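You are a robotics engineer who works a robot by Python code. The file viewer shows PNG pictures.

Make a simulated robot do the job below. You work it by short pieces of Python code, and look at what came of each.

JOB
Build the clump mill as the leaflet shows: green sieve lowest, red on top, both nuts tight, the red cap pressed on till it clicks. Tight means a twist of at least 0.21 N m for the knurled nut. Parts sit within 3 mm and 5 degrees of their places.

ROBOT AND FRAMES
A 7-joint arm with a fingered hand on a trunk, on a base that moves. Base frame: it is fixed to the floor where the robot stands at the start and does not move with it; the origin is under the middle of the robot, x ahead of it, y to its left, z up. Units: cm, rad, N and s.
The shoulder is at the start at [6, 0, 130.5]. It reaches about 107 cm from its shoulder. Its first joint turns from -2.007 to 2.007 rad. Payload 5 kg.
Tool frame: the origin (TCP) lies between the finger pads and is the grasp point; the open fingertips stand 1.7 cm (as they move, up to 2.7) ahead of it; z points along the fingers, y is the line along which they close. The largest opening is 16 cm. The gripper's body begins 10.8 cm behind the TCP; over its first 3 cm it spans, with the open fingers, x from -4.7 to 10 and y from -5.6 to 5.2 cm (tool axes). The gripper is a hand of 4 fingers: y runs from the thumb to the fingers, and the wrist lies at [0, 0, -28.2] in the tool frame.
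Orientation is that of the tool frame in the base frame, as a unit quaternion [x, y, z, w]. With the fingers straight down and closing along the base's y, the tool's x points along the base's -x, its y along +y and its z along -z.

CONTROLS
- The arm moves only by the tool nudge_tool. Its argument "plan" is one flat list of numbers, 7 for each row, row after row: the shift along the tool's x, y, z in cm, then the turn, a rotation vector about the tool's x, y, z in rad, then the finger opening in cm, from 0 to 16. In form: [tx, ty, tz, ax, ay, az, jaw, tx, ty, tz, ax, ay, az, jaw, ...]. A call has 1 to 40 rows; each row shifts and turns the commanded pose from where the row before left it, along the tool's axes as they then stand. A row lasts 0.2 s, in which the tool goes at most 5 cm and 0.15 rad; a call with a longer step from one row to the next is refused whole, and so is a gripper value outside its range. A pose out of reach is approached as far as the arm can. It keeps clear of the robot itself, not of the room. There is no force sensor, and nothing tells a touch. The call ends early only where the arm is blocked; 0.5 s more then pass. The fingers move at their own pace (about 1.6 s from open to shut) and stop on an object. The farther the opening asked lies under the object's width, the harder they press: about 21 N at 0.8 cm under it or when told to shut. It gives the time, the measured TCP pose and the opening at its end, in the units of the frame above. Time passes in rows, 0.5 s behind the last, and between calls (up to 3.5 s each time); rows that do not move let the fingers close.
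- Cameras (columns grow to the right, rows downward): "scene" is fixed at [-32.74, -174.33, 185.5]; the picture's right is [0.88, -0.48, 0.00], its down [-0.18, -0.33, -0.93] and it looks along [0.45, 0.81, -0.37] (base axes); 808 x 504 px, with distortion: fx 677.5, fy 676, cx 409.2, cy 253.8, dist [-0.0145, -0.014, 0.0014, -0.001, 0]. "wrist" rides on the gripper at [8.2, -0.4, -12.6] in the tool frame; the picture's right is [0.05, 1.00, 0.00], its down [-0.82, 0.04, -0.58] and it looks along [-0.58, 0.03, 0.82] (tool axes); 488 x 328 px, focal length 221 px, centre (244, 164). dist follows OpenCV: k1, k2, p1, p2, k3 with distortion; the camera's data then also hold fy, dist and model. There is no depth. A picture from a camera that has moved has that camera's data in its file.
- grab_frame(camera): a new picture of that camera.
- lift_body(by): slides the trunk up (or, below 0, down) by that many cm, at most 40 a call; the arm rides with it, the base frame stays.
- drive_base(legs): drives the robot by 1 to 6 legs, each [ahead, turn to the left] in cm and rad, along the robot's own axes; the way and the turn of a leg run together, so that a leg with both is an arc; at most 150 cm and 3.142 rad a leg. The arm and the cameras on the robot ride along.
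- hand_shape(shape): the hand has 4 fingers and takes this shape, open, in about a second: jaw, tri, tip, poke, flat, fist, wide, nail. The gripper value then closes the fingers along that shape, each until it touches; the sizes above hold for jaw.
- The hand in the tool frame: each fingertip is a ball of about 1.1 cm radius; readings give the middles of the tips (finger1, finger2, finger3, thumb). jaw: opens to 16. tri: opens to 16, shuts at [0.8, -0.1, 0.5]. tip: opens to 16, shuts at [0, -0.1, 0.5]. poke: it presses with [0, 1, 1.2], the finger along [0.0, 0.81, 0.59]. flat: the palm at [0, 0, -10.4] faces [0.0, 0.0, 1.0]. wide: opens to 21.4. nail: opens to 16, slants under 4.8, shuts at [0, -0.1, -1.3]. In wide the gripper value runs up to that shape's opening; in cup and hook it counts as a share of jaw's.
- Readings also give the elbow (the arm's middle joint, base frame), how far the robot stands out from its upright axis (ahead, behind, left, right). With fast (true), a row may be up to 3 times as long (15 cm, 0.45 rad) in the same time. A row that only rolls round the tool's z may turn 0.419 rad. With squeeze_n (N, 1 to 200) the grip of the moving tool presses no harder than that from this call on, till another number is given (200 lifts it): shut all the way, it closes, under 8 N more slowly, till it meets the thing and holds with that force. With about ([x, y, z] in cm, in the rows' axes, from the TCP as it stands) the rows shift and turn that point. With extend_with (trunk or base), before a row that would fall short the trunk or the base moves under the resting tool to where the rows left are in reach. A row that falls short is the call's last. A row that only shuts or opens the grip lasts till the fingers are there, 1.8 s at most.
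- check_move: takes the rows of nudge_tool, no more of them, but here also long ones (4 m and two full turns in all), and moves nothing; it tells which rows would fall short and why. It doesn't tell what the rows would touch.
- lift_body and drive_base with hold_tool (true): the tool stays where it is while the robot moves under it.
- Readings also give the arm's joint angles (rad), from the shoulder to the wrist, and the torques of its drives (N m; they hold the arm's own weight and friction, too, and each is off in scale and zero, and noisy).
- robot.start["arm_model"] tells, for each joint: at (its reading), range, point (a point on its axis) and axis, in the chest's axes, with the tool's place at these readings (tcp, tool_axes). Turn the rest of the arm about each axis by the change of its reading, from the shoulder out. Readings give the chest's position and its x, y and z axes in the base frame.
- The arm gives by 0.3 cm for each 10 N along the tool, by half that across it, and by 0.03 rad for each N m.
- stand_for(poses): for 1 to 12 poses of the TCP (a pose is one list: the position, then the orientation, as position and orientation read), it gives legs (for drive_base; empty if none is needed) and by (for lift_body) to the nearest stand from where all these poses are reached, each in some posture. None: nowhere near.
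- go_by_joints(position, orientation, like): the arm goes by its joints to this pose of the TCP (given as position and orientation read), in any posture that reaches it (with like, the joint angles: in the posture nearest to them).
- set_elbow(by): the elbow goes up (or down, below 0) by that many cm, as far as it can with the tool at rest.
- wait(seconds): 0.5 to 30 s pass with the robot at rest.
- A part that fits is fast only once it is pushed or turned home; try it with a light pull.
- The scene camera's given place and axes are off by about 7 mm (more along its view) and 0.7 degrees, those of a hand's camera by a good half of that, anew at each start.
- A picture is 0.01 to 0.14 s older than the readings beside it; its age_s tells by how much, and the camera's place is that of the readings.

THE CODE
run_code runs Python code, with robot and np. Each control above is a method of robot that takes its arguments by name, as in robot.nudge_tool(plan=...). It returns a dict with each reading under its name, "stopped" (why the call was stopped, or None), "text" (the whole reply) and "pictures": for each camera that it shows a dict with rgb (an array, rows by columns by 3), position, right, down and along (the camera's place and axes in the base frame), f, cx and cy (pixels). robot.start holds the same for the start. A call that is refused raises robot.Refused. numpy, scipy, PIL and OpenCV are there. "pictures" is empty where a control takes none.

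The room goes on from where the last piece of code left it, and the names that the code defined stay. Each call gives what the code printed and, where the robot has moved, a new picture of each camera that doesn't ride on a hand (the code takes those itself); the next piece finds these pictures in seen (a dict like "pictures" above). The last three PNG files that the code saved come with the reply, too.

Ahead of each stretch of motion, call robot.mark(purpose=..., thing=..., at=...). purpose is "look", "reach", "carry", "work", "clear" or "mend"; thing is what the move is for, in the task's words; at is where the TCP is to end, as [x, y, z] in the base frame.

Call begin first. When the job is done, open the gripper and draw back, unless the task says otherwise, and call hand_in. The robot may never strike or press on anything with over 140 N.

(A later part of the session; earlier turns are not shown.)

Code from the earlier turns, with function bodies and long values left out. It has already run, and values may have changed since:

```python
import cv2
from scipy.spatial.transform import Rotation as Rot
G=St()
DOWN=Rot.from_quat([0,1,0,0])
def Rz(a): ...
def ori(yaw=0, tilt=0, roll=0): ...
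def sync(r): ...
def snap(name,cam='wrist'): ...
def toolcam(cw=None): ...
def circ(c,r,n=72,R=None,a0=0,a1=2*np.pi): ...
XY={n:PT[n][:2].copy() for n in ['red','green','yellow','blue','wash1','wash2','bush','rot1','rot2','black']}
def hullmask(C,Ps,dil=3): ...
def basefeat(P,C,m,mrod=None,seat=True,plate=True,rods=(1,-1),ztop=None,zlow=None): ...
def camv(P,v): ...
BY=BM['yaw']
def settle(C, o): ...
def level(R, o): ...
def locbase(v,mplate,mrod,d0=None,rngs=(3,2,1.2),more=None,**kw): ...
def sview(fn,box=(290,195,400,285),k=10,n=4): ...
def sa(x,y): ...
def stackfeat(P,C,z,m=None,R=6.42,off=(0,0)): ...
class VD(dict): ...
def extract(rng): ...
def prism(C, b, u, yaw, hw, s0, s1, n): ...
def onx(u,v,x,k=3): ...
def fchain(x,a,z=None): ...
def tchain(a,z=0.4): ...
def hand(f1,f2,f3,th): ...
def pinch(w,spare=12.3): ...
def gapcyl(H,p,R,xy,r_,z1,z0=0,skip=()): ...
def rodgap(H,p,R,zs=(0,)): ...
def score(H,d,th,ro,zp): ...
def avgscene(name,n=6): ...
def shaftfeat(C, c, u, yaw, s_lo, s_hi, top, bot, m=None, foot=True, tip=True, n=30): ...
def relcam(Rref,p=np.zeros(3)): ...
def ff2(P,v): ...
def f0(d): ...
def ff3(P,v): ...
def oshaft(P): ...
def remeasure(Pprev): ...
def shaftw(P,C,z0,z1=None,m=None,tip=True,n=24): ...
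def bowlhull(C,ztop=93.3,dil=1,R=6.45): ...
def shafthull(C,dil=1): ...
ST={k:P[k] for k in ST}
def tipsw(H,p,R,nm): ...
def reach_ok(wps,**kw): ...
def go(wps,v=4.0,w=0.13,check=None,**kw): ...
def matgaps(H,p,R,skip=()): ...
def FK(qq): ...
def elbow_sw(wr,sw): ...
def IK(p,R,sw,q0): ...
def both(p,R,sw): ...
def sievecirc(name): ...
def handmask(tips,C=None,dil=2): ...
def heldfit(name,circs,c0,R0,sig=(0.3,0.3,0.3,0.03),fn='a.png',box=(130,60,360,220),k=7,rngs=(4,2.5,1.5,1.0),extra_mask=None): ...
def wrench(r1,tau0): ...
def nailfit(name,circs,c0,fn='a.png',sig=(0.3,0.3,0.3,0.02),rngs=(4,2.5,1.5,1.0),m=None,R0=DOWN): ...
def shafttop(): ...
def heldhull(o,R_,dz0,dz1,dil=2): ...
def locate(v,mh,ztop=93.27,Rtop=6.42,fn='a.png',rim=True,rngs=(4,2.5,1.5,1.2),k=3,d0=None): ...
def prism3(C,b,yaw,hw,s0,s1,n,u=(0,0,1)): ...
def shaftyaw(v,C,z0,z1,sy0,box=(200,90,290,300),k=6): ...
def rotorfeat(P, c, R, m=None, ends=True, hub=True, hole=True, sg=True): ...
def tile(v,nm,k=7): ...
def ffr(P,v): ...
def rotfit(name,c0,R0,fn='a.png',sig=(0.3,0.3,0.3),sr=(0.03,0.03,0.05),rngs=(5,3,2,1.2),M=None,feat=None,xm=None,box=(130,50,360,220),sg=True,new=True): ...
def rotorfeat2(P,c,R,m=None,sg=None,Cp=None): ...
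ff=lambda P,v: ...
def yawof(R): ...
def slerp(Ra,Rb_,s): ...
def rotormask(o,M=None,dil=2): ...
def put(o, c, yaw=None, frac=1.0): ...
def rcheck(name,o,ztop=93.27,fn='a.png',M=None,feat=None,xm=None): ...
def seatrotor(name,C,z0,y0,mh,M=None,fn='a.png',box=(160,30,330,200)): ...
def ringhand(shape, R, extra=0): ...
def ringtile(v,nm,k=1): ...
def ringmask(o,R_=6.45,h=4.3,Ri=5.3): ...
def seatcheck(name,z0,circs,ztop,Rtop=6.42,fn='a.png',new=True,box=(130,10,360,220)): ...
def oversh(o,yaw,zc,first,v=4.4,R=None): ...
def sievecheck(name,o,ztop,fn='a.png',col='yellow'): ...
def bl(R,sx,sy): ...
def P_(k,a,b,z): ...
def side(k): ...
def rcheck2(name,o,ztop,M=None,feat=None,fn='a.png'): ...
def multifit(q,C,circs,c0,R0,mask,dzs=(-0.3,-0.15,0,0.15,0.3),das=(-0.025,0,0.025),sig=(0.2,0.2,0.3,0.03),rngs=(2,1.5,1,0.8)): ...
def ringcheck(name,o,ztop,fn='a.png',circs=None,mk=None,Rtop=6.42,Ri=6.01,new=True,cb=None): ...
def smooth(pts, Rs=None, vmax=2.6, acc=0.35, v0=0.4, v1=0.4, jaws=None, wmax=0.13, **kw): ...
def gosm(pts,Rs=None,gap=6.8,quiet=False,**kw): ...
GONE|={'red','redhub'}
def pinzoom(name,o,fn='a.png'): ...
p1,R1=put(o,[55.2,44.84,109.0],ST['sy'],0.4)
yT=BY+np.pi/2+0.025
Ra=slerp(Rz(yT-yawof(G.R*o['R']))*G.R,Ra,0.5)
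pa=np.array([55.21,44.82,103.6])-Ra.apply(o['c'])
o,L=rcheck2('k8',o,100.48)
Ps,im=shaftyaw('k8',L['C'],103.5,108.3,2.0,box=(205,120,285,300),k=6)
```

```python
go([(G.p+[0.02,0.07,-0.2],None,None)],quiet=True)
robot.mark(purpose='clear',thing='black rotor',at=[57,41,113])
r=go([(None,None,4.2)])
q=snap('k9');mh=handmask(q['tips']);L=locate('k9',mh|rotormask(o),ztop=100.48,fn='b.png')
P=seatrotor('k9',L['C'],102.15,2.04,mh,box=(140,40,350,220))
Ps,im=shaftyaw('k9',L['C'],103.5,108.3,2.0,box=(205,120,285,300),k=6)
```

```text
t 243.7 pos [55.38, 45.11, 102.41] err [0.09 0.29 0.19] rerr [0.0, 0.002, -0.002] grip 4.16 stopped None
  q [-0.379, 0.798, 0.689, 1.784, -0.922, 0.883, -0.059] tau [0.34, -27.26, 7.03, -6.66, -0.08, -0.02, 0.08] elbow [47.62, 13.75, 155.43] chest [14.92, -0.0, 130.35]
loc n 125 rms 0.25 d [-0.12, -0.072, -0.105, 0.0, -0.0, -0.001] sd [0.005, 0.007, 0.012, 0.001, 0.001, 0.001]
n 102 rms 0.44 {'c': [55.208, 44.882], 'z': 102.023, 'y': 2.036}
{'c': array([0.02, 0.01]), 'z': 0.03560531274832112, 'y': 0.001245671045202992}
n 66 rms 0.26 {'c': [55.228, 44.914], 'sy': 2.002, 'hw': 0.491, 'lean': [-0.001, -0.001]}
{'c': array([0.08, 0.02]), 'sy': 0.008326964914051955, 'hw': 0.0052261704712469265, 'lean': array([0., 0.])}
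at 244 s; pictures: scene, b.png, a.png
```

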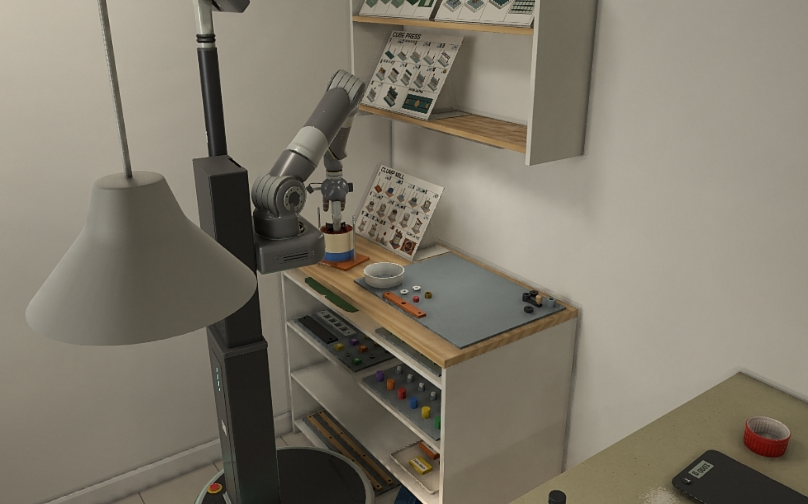

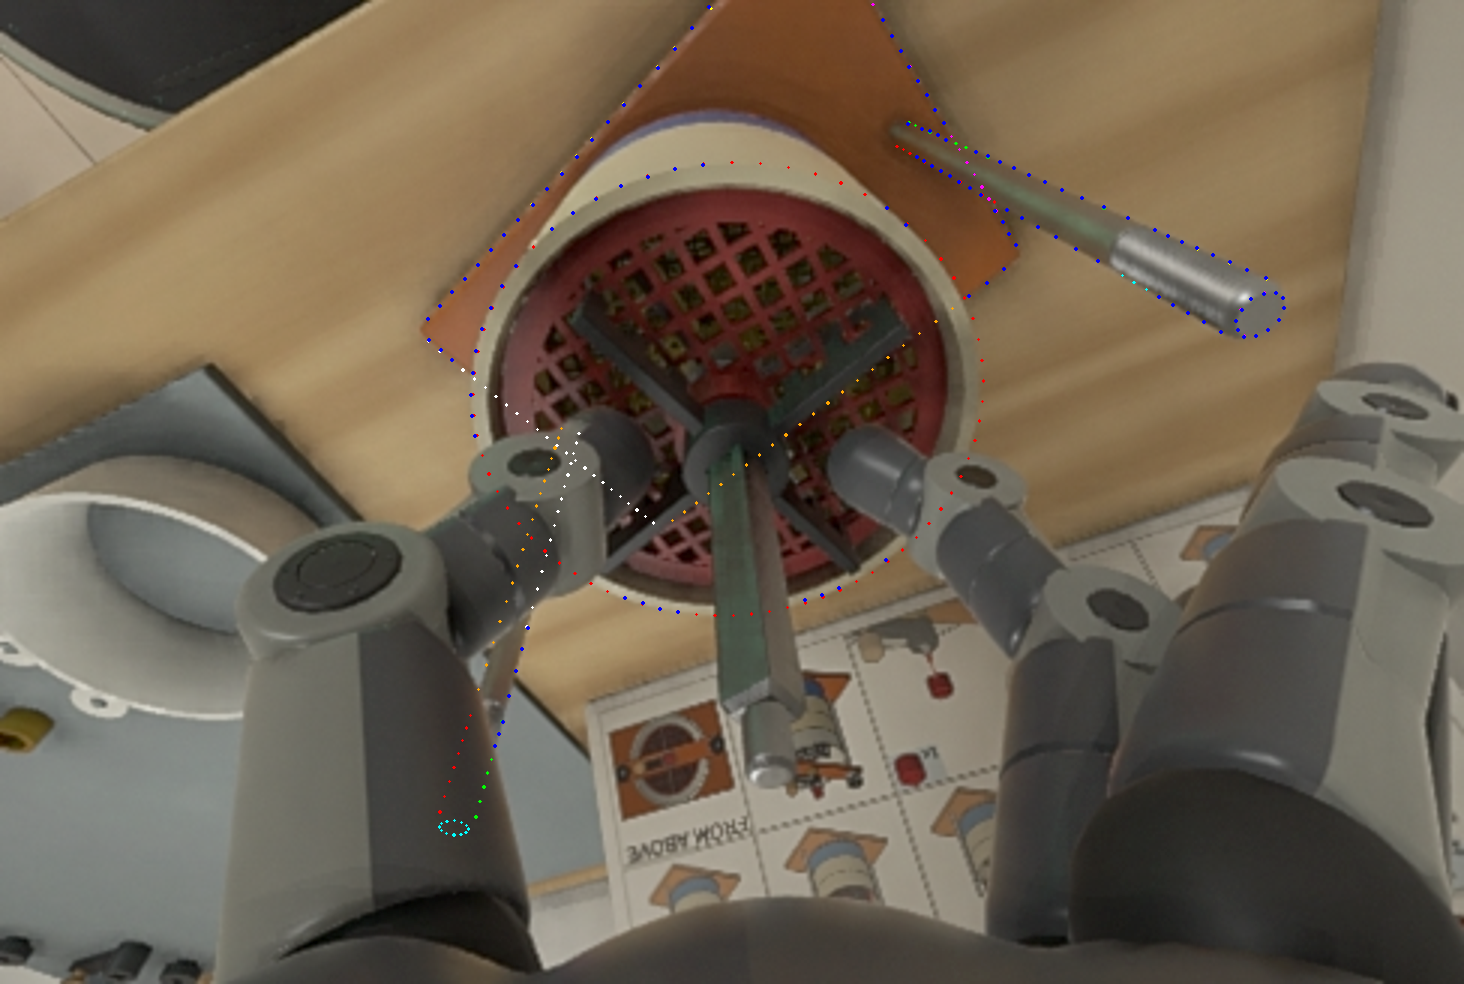

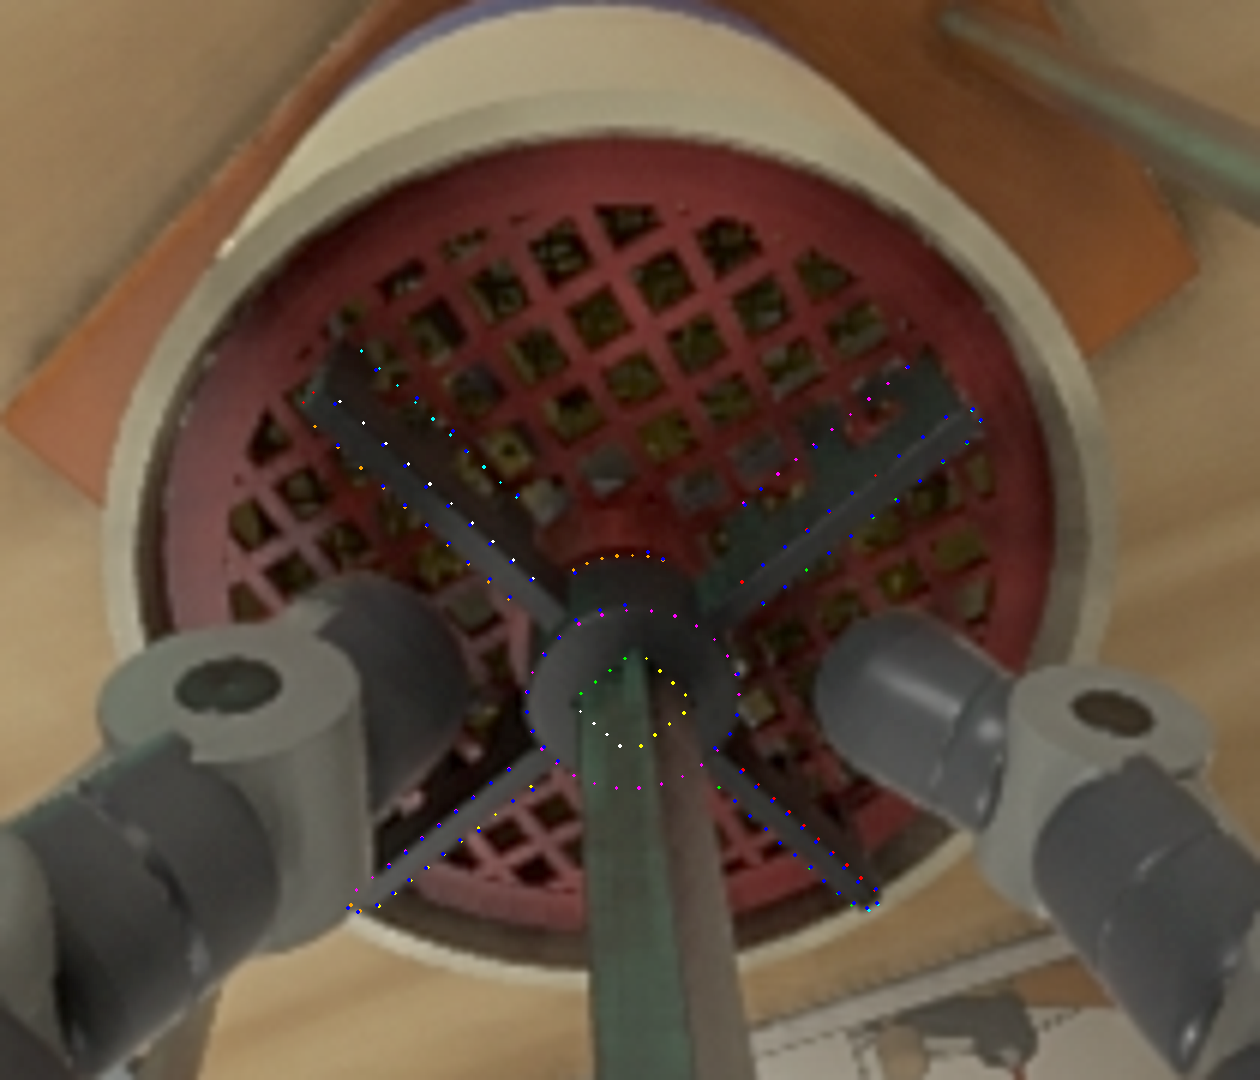

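```python
ST['sy']=2.002;ST['c']=np.array([55.22,44.88])
Rh=ori(-0.75,0,0.013)
gosm([[55.28,44.95,109.5],[55.7,44.2,112.5],[56.8,41,113.2]],[None,ori(-0.42),ori(-0.55)],vmax=3.4,acc=1.2,v0=1.0,v1=1.5,quiet=True)
robot.mark(purpose='reach',thing='white hopper',at=[*XY['hop'],92.7])
r=robot.hand_shape(shape='jaw');G.last=r;G.jaw=16
ph=np.array([60.95,17.05,94.6])
print(matgaps(hand(9.1,9.1,9.1,9.3),ph-[0,0,2],Rh,skip=('hop',)))
r=gosm([[59,29,111.5],ph+[-0.3,2,8.5],ph+[0,0,3.5],ph],[Rh,Rh,Rh,Rh],vmax=4.2,acc=1.0,v0=1.5,v1=0.8);print(r['fingertips'])
HOP=[(0,7.02,None),(0,6.58,None)]
o=heldfit('h1',HOP,G.R.inv().apply(np.array([60.95,17.05,93.15])-np.array(r['position'])),G.R.inv(),sig=(0.4,0.4,0.3,0.008),box=(90,20,400,260),k=5,rngs=(3,2,1.5,1))
print(np.array(r['position'])+G.R.apply(o['c']))
```

```text
7 rows, shelf 16.5
{}
11 rows, shelf 16.1
t 249.1 pos [61.14, 16.89, 94.81] err [ 0.19 -0.16  0.21] rerr [-0.007, 0.006, 0.003] grip 15.9 stopped None
  q [0.007, 0.71, 0.447, 2.149, -0.862, 0.501, 0.082] tau [0.38, -25.06, 3.18, -3.54, -0.14, -0.06, 0.16] elbow [48.63, 1.95, 157.39] chest [14.93, 0.02, 130.31]
[[3.04, 9.1, 0.56], [0.0, 9.01, 0.58], [-3.06, 9.13, 0.58], [0.02, -9.33, 0.39]]
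in tool c [0.183, 0.101, 1.655] axis [-0.0, 0.006, -1.0] n 167 rms 0.25 sd [0.004, 0.006, 0.012, 0.002, 0.002]
[61.09 17.1  93.16]
at 249 s; pictures: scene, a.png
```

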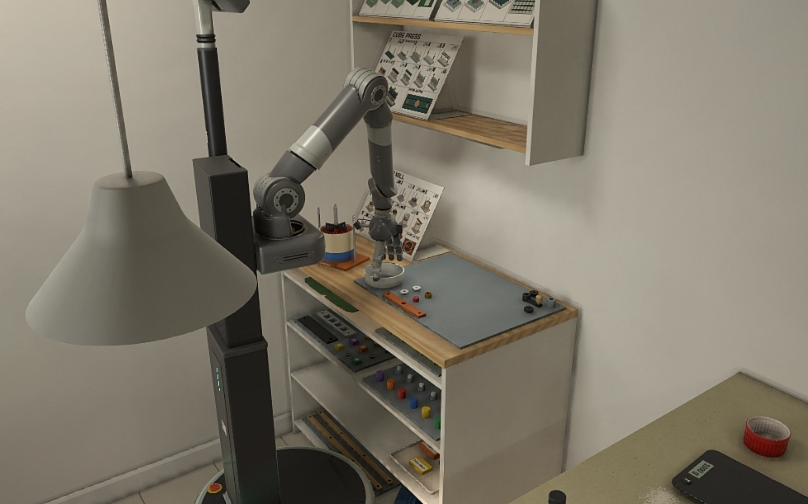

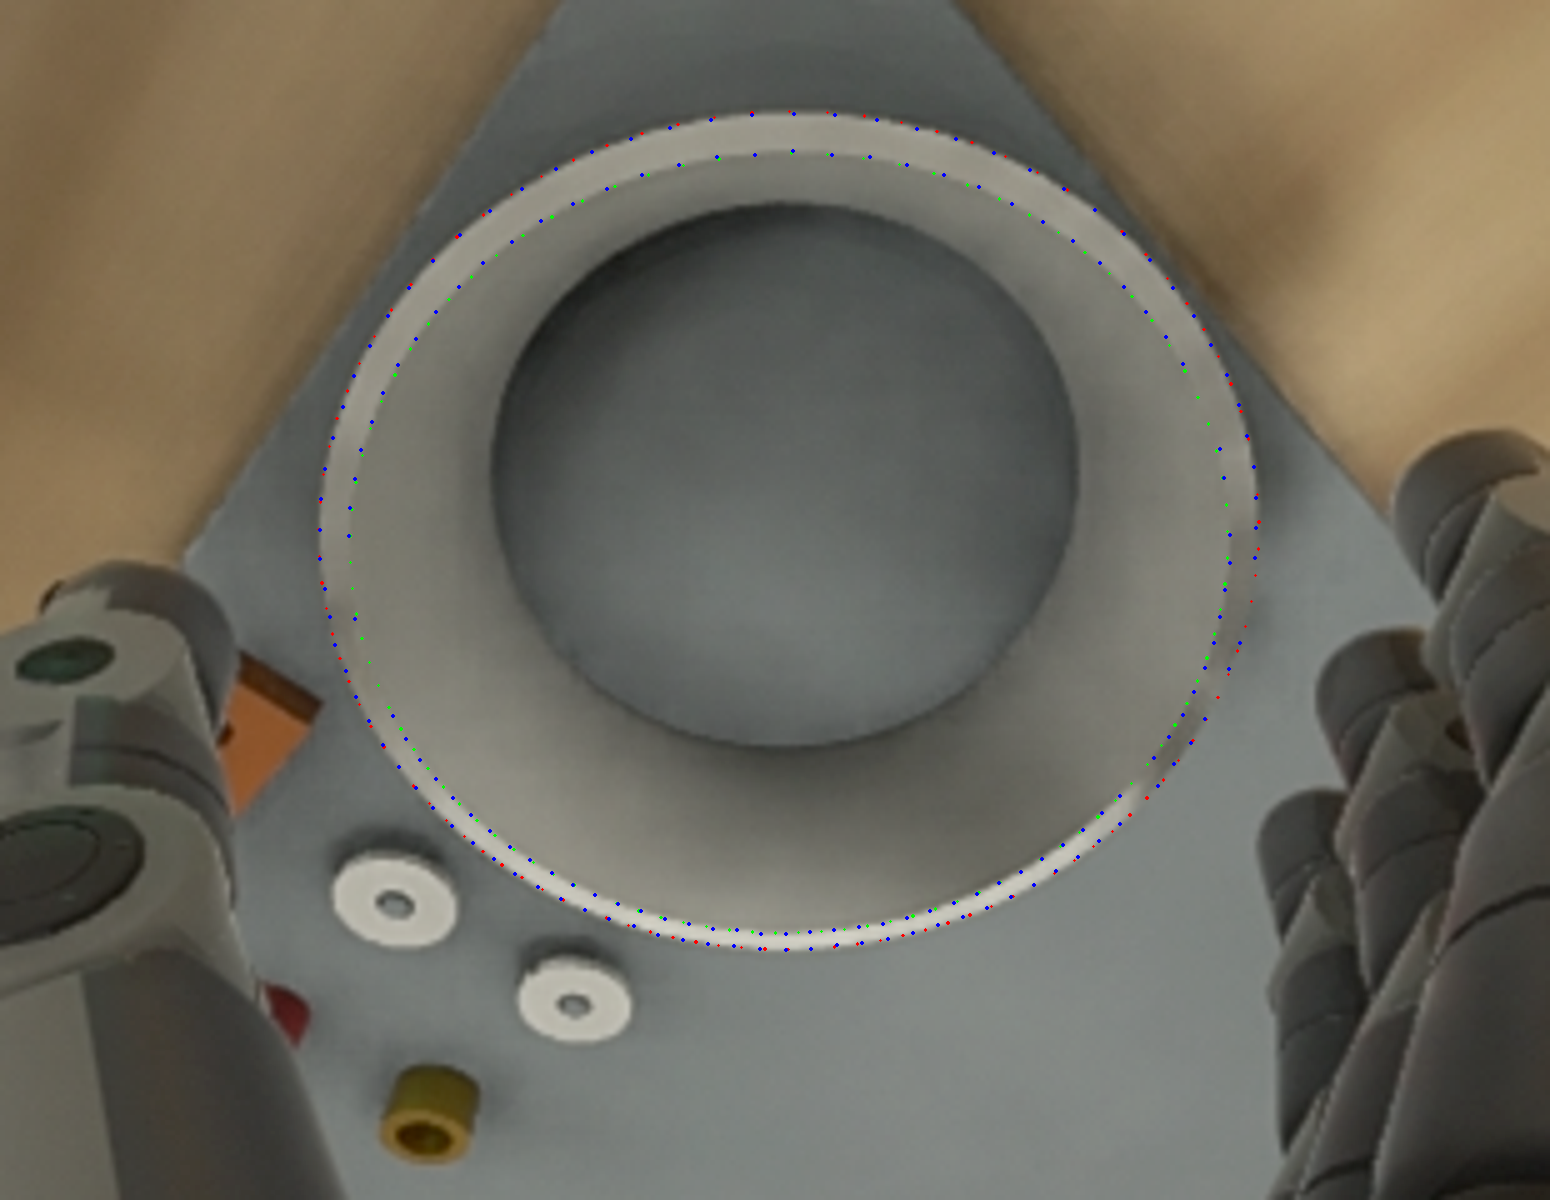

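```python
sync(G.last)
HOP=[(0,7.02,None),(0,6.58,None),(-4.45,5.42,None)]
c=G.p+G.R.apply(o['c']);R1=G.R*Rot.from_rotvec([-0.006,0,0]) if False else G.R
p1=c-G.R.apply([0.03,-0.08,-0.6])
go([(p1+[0,0,1.2],None,16),(p1,None,15.3,0.6),(None,None,0)],squeeze_n=10,hold=1);print(G.last['fingertips'])
o=heldfit('h2',HOP,[0,-0.1,-0.6],o['R'],sig=(0.2,0.2,0.3,0.01),box=(90,20,400,260),k=5,rngs=(3,2,1.5,1),fn=None)
assert -1.0<o['c'][2]<0.0
robot.mark(purpose='carry',thing='white hopper',at=[55.2,44.8,103.7])
r=go([(G.p+[0,0,0.9],None,None,0.45),(G.p+[0,0,2.7],None,None,0.9)]);print(r['fingertips'])
o=heldfit('h3',HOP,o['c'],o['R'],sig=(0.2,0.2,0.3,0.02),box=(90,20,400,260),k=5,rngs=(3,2,1.5,1))
```

```text
t 251.8 pos [61.03, 17.08, 92.61] err [-0.13 -0.05  0.05] rerr [-0.003, -0.001, -0.0] grip 12.84 stopped None
  q [-0.042, 0.757, 0.396, 2.135, -0.888, 0.45, 0.14] tau [0.43, -24.52, 3.4, -4.3, -0.18, 0.15, 0.13] elbow [49.86, 2.64, 156.22] chest [14.92, -0.01, 130.31]
[[3.03, 6.81, 0.55], [-0.07, 7.72, 0.65], [-3.04, 6.98, 0.72], [0.02, -8.44, 0.39]]
in tool c [-0.024, -0.118, -0.567] axis [0.003, 0.005, -1.0] n 196 rms 0.35 sd [0.004, 0.007, 0.011, 0.002, 0.002]
t 253.0 pos [60.93, 17.2, 95.42] err [-0.23  0.07  0.16] rerr [-0.003, -0.001, -0.0] grip 12.49 stopped None
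  q [0.003, 0.696, 0.452, 2.152, -0.852, 0.508, 0.077] tau [1.14, -24.21, 4.11, -4.25, -0.02, -0.05, 0.09] elbow [48.47, 1.68, 158.0] chest [14.93, -0.01, 130.31]
[[3.03, 6.81, 0.55], [-0.01, 7.5, 0.73], [-2.98, 6.84, 0.67], [-0.03, -8.0, 0.38]]
in tool c [-0.024, 0.001, -0.547] axis [0.013, 0.015, -1.0] n 195 rms 0.36 sd [0.004, 0.007, 0.011, 0.002, 0.002]
at 253 s; pictures: scene, a.png
```

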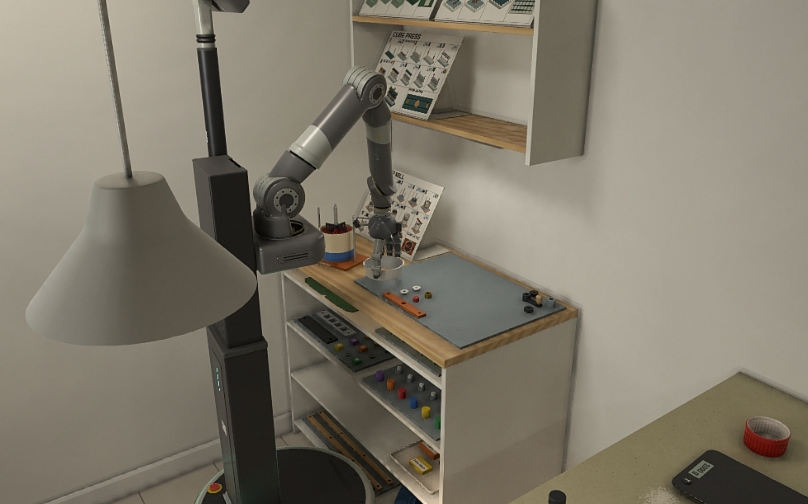

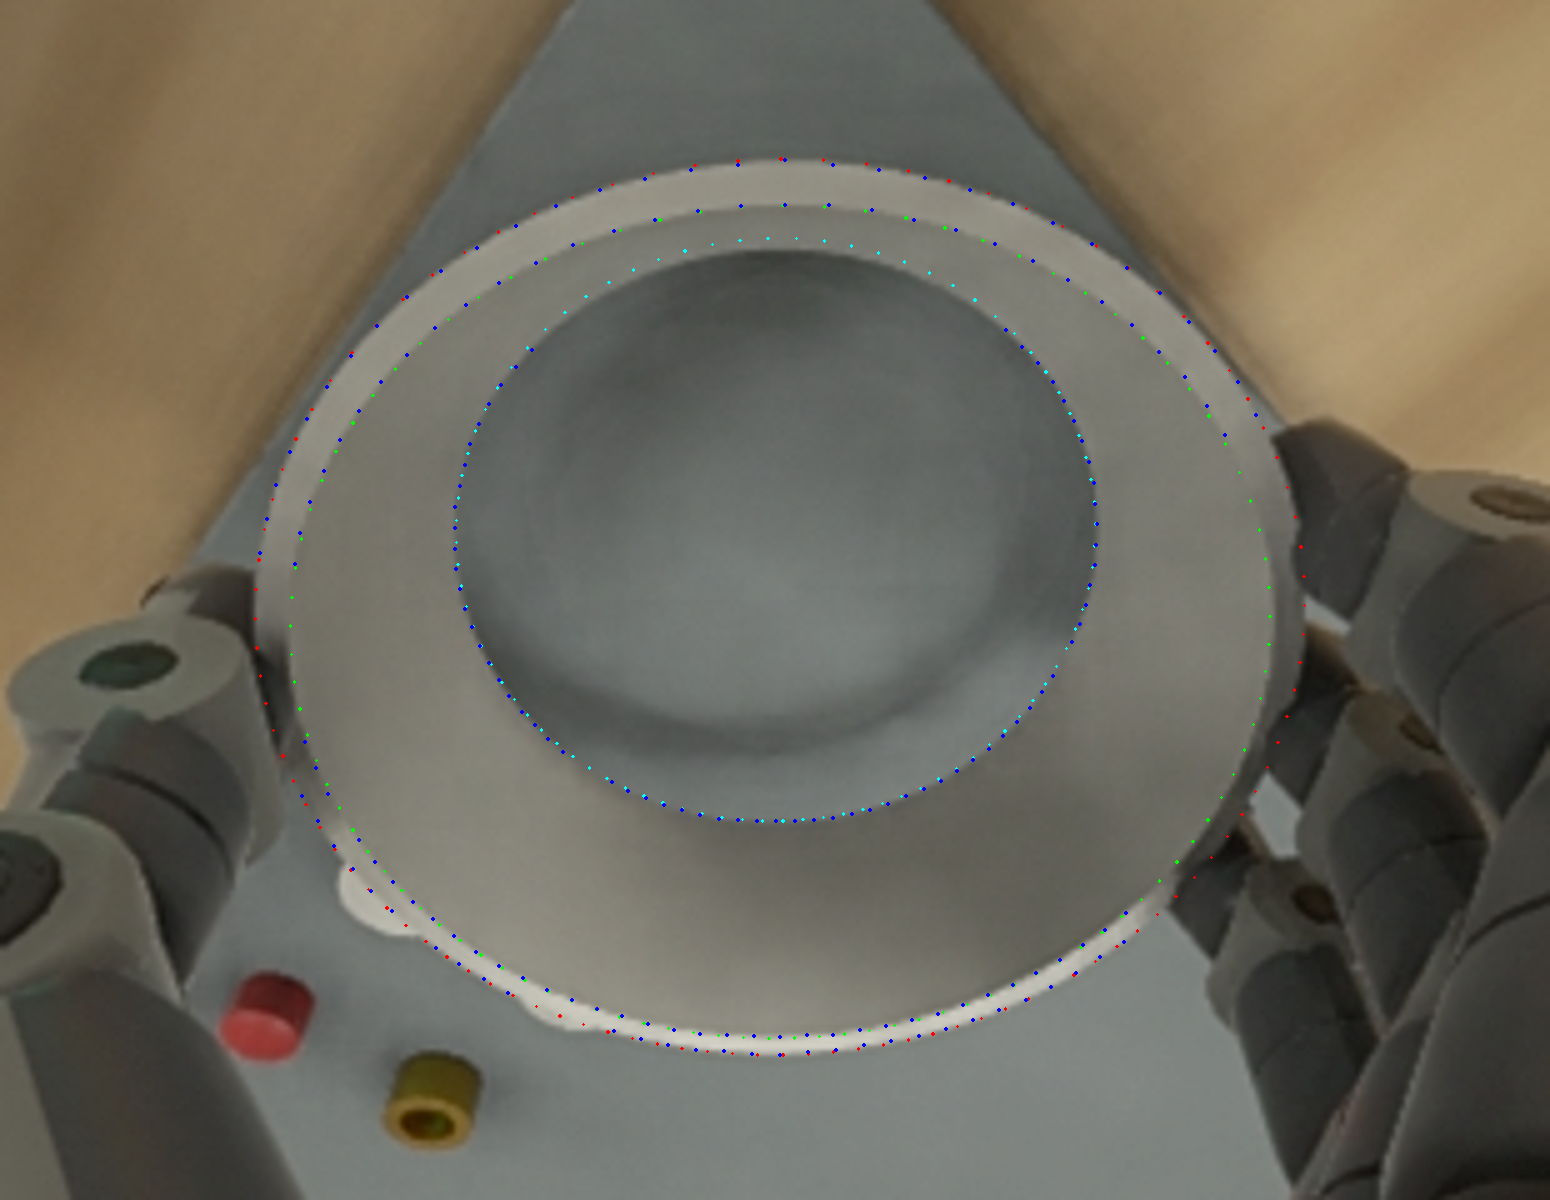

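```python
sync(G.last);GONE.add('hop');HOP=[(0,7.02,None),(0,6.58,None)]
Rl=level(G.R,o);Rl=Rz(-0.75-yawof(Rl*DOWN.inv()))*Rl;pt=np.array([55.2,44.8,107.0])-Rl.apply(o['c'])
r=gosm([[60.7,18,102],[60,23,111.7],[58,33,115.4],pt+[0.5,-2,8.9],pt+[0,-0.1,7.0],pt+[0,0,4],pt],[Rl]*7,vmax=3.6,acc=0.5,v0=0.7,v1=0.5);print(r['fingertips'])
def hopmask(o):
    T=toolcam();m=heldhull(o,7.08,0,-0.5,1)|heldhull(o,6.45,0,-3.8,1)
    a=hullmask(T,[o['c']+o['R'].apply(circ([0,0,-3.75],5.35))],0);b=hullmask(T,[o['c']+o['R'].apply(circ([0,0,-4.45],5.35))],0)
    return m&~(cv2.erode((a&b).astype(np.uint8),np.ones((3,3)))>0)
o,b,L=ringcheck('h4',o,100.48,circs=HOP,mk=hopmask)
```

```text
20 rows, shelf 15.7
t 257.3 pos [55.29, 44.82, 106.33] err [ 0.11 -0.01 -0.12] rerr [0.003, 0.0, 0.005] grip 12.46 stopped None
  q [-0.398, 0.723, 0.672, 1.754, -0.826, 0.988, 0.243] tau [0.28, -27.93, 7.76, -8.22, -0.2, -0.05, 0.14] elbow [45.63, 13.42, 157.4] chest [14.82, 0.11, 130.37]
[[3.03, 6.81, 0.55], [-0.01, 7.5, 0.73], [-2.98, 6.84, 0.67], [-0.03, -8.0, 0.38]]
in tool c [-0.038, 0.012, -0.56] axis [0.008, 0.014, -1.0] n 122 rms 0.26 sd [0.005, 0.007, 0.016, 0.002, 0.002]
loc n 77 rms 0.25 d [-0.065, -0.101, -0.06, -0.0, -0.001, 0.001] sd [0.007, 0.007, 0.014, 0.001, 0.001, 0.001]
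rim below c [55.165, 44.77, 100.451] axis [0.002, -0.001, 1.0] n 56 rms 0.19 sd [0.013, 0.014, 0.023, 0.003, 0.003]
held [55.213, 44.616, 106.792] foot [55.205, 44.657, 102.493] axis [0.002, -0.009, 1.0] tcp [ 55.18  44.65 106.23]
at 257 s; pictures: scene, a.png
```

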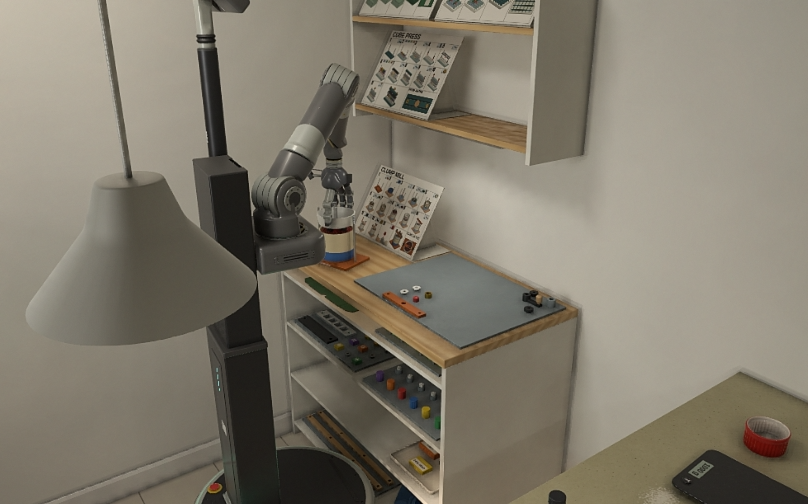

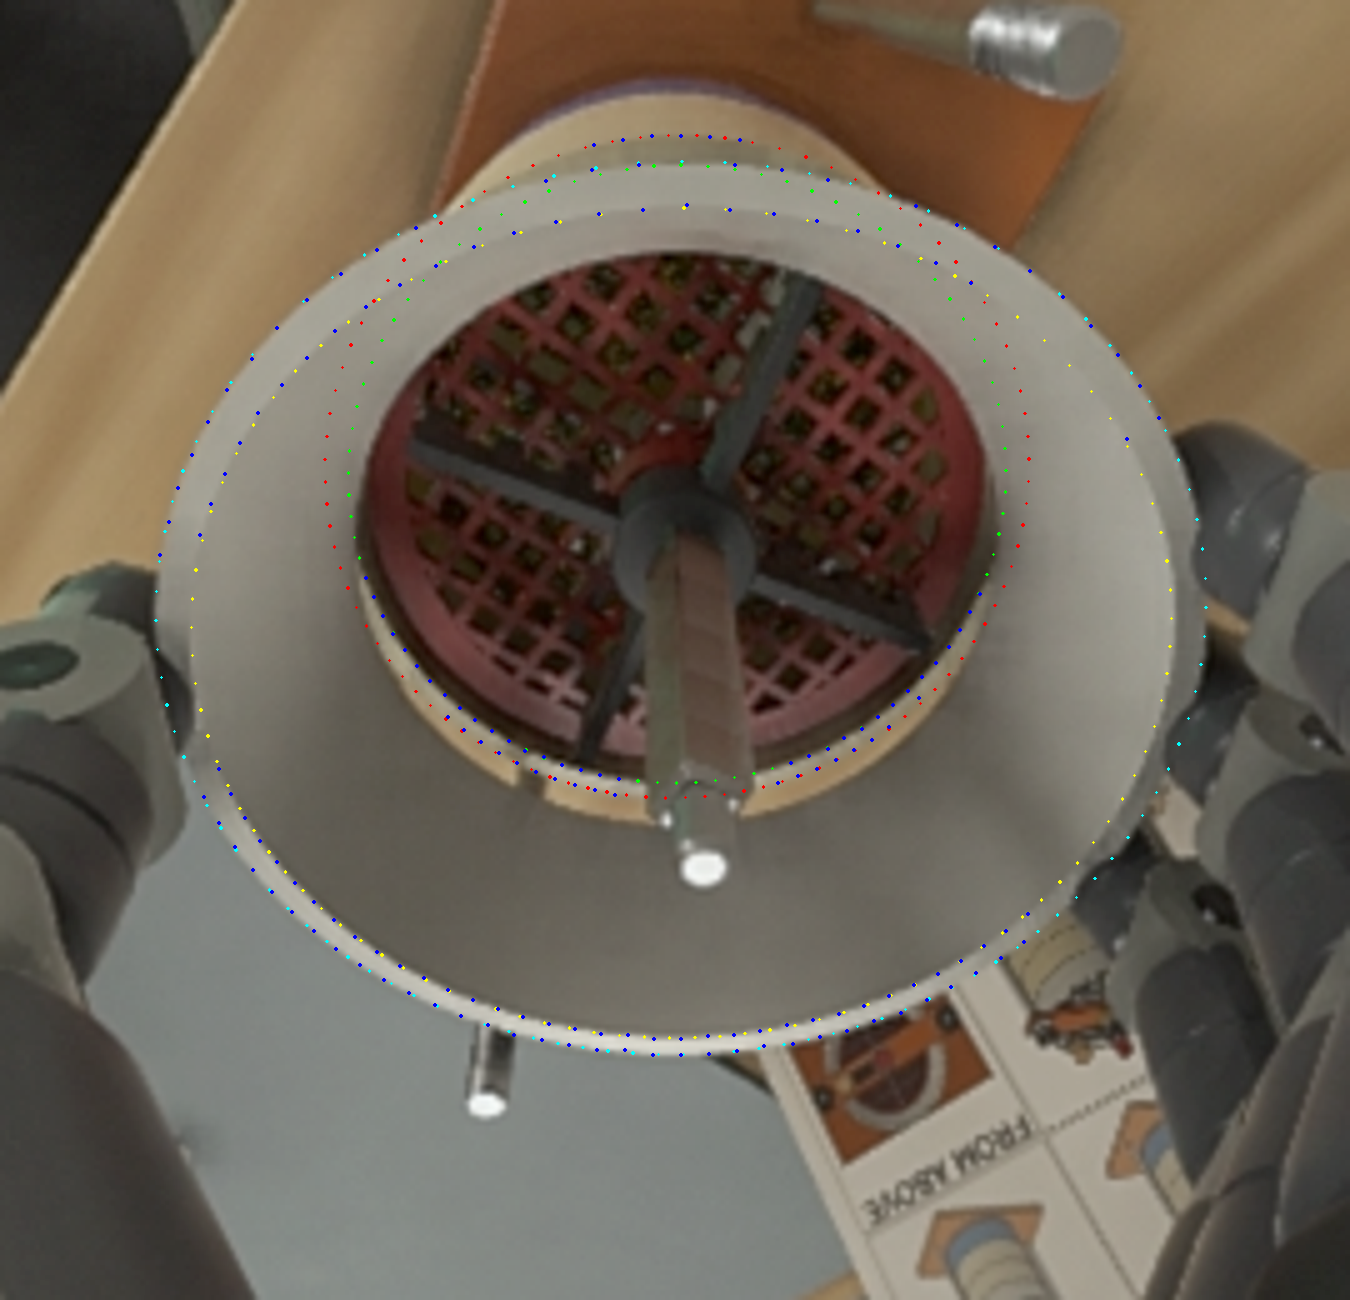

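```python
p1,R1=put(o,[55.19,44.80,105.2],frac=0.7)
r=go([(p1+[0,0,1.05],R1,None),(p1,R1,None,0.5)])
o,b,L=ringcheck('h5',o,100.48,circs=HOP,mk=hopmask)
```

```text
t 258.6 pos [55.18, 44.96, 104.81] err [0.02 0.13 0.17] rerr [0.005, 0.003, -0.0] grip 12.46 stopped None
  q [-0.417, 0.749, 0.654, 1.751, -0.836, 0.96, 0.267] tau [1.23, -28.9, 6.35, -8.21, -0.13, -0.08, 0.19] elbow [45.9, 13.94, 156.35] chest [14.8, 0.09, 130.37]
in tool c [-0.041, 0.009, -0.559] axis [0.008, 0.013, -1.0] n 115 rms 0.23 sd [0.005, 0.007, 0.015, 0.002, 0.002]
loc n 89 rms 0.23 d [0.02, -0.053, -0.097, -0.001, -0.001, -0.0] sd [0.006, 0.005, 0.013, 0.001, 0.001, 0.001]
rim below c [55.2, 44.775, 100.48] axis [0.0, 0.0, 1.0] n 0 rms nan sd [0.1, 0.1, 0.03, 0.003, 0.003]
held [55.136, 44.934, 105.257] foot [55.136, 44.977, 100.957] axis [-0.0, -0.01, 1.0] tcp [ 55.1   44.97 104.7 ]
at 259 s; pictures: scene, a.png
```

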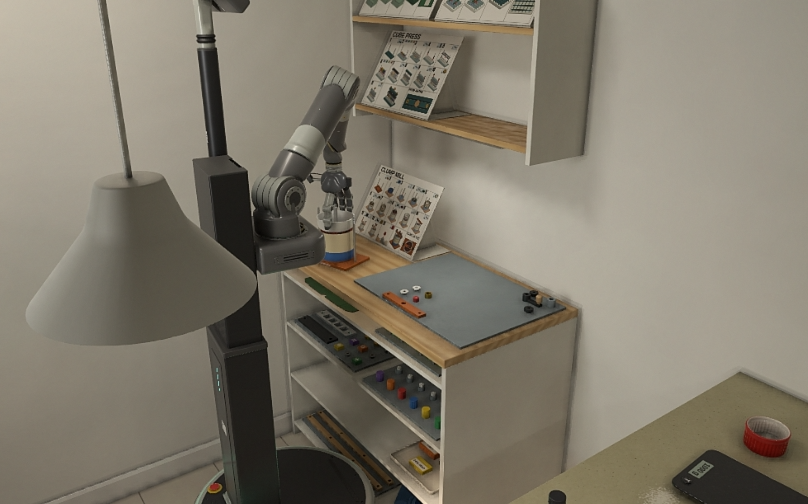

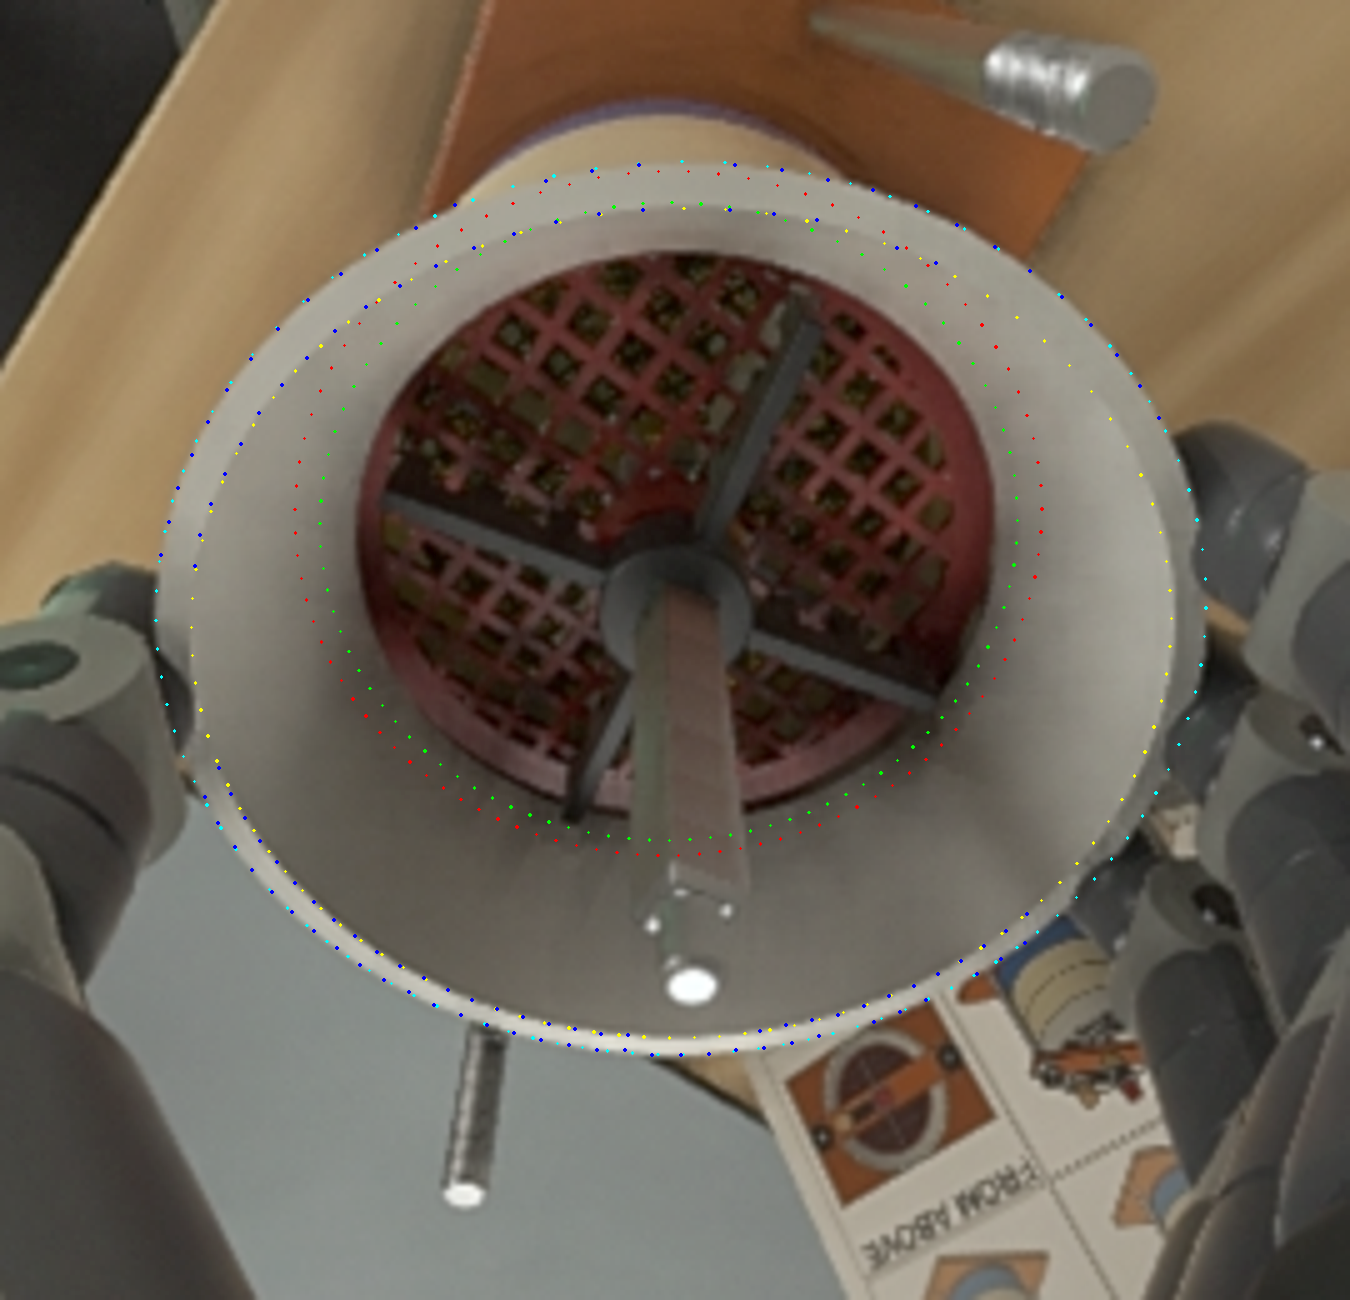

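```python
p1=G.p+[0.04,-0.13,-1.0]
r=go([(p1+[0,0,0.85],None,None),(p1,None,None,0.3)]);print(r['fingertips'])
o,b,L=ringcheck('h6',o,100.48,circs=HOP,mk=hopmask)
```

```text
t 259.9 pos [55.26, 44.86, 103.82] err [0.12 0.02 0.12] rerr [-0.008, -0.001, -0.001] grip 12.44 stopped None
  q [-0.428, 0.763, 0.641, 1.749, -0.846, 0.951, 0.279] tau [-0.23, -27.97, 6.03, -8.51, -0.14, -0.16, 0.16] elbow [46.53, 14.33, 155.92] chest [14.8, 0.11, 130.37]
[[3.06, 6.93, 0.57], [0.05, 7.52, 0.6], [-2.98, 6.84, 0.67], [-0.03, -8.0, 0.38]]
in tool c [-0.036, 0.028, -0.565] axis [0.005, 0.01, -1.0] n 107 rms 0.26 sd [0.005, 0.007, 0.016, 0.003, 0.002]
loc n 92 rms 0.31 d [-0.091, -0.141, -0.134, -0.001, -0.0, -0.0] sd [0.005, 0.005, 0.012, 0.001, 0.001, 0.001]
rim below c [55.2, 44.775, 100.48] axis [0.0, 0.0, 1.0] n 0 rms nan sd [0.1, 0.1, 0.03, 0.003, 0.003]
held [55.197, 44.844, 104.336] foot [55.209, 44.868, 100.037] axis [-0.003, -0.006, 1.0] tcp [ 55.16  44.86 103.77]
at 260 s; pictures: scene, a.png
```

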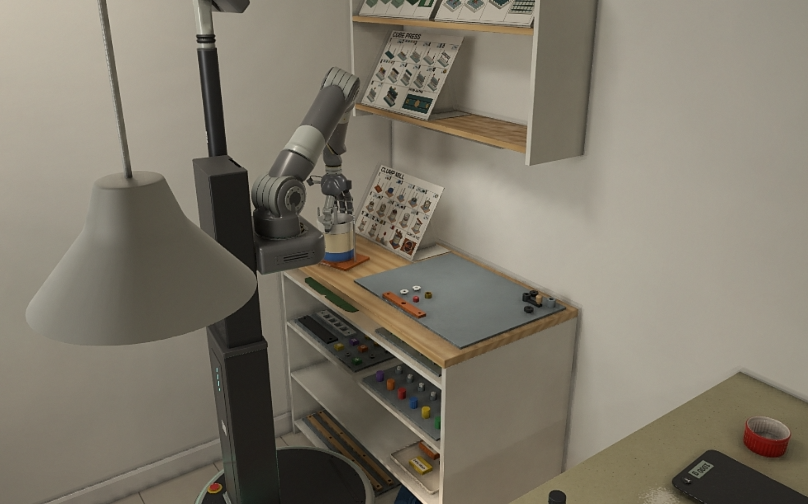

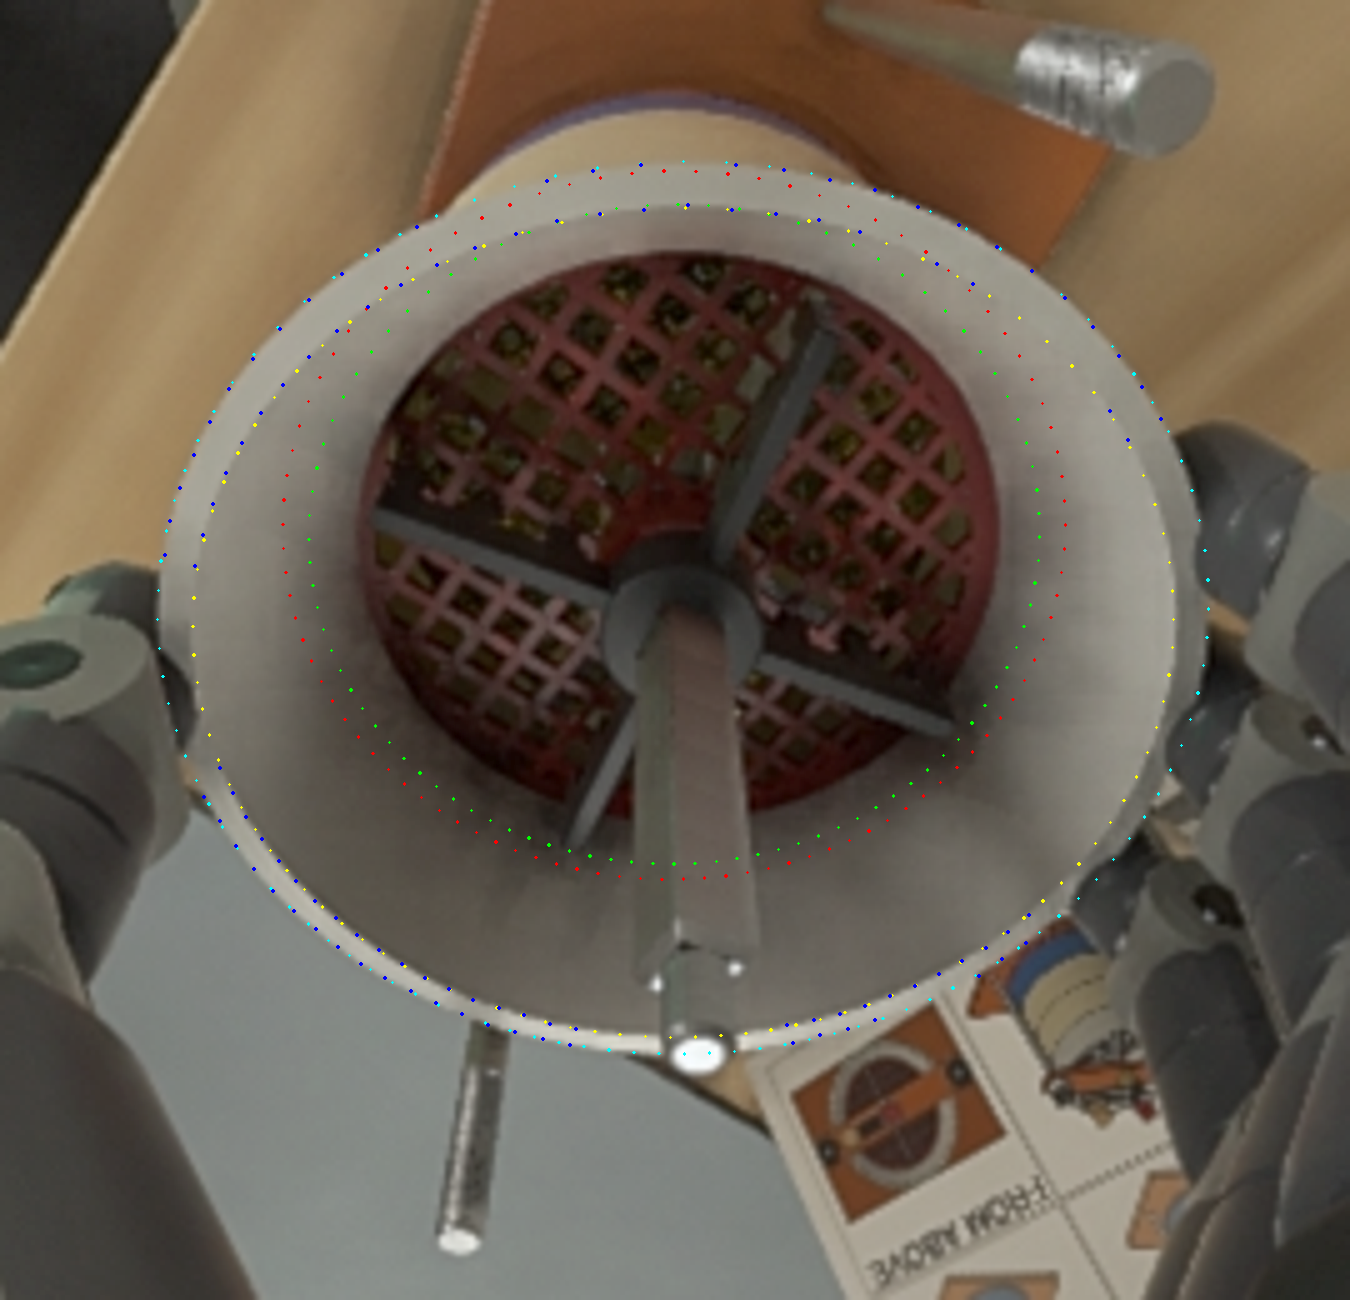

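```python
go([(G.p+[0,0,-0.12],None,None)],quiet=True)
robot.mark(purpose='clear',thing='white hopper',at=[57,41,113])
r=go([(None,None,15.4)])
b,L=seatcheck('h7',104.2,HOP,104.2,Rtop=7.02,box=(110,20,380,250))
sview('b.png',box=(310,195,375,275),k=12,n=8)
print(b['c'])
```

```text
t 261.8 pos [55.17, 44.9, 103.64] err [ 0.01  0.04 -0.01] rerr [0.003, 0.002, -0.001] grip 15.41 stopped None
  q [-0.429, 0.766, 0.639, 1.751, -0.846, 0.946, 0.283] tau [0.82, -28.0, 5.87, -7.33, -0.07, 0.05, 0.09] elbow [46.36, 14.27, 156.2] chest [14.81, 0.09, 130.37]
loc n 91 rms 0.26 d [0.017, 0.027, -0.04, 0.0, -0.001, 0.001] sd [0.005, 0.004, 0.011, 0.001, 0.001, 0.001]
seated c [55.18, 44.807, 104.188] axis [-0.0, -0.002, 1.0] n 144 rms 0.28 sd [0.005, 0.006, 0.01, 0.002, 0.002]
[ 55.18  44.81 104.19]
at 262 s; pictures: scene, a.png, b.png
```

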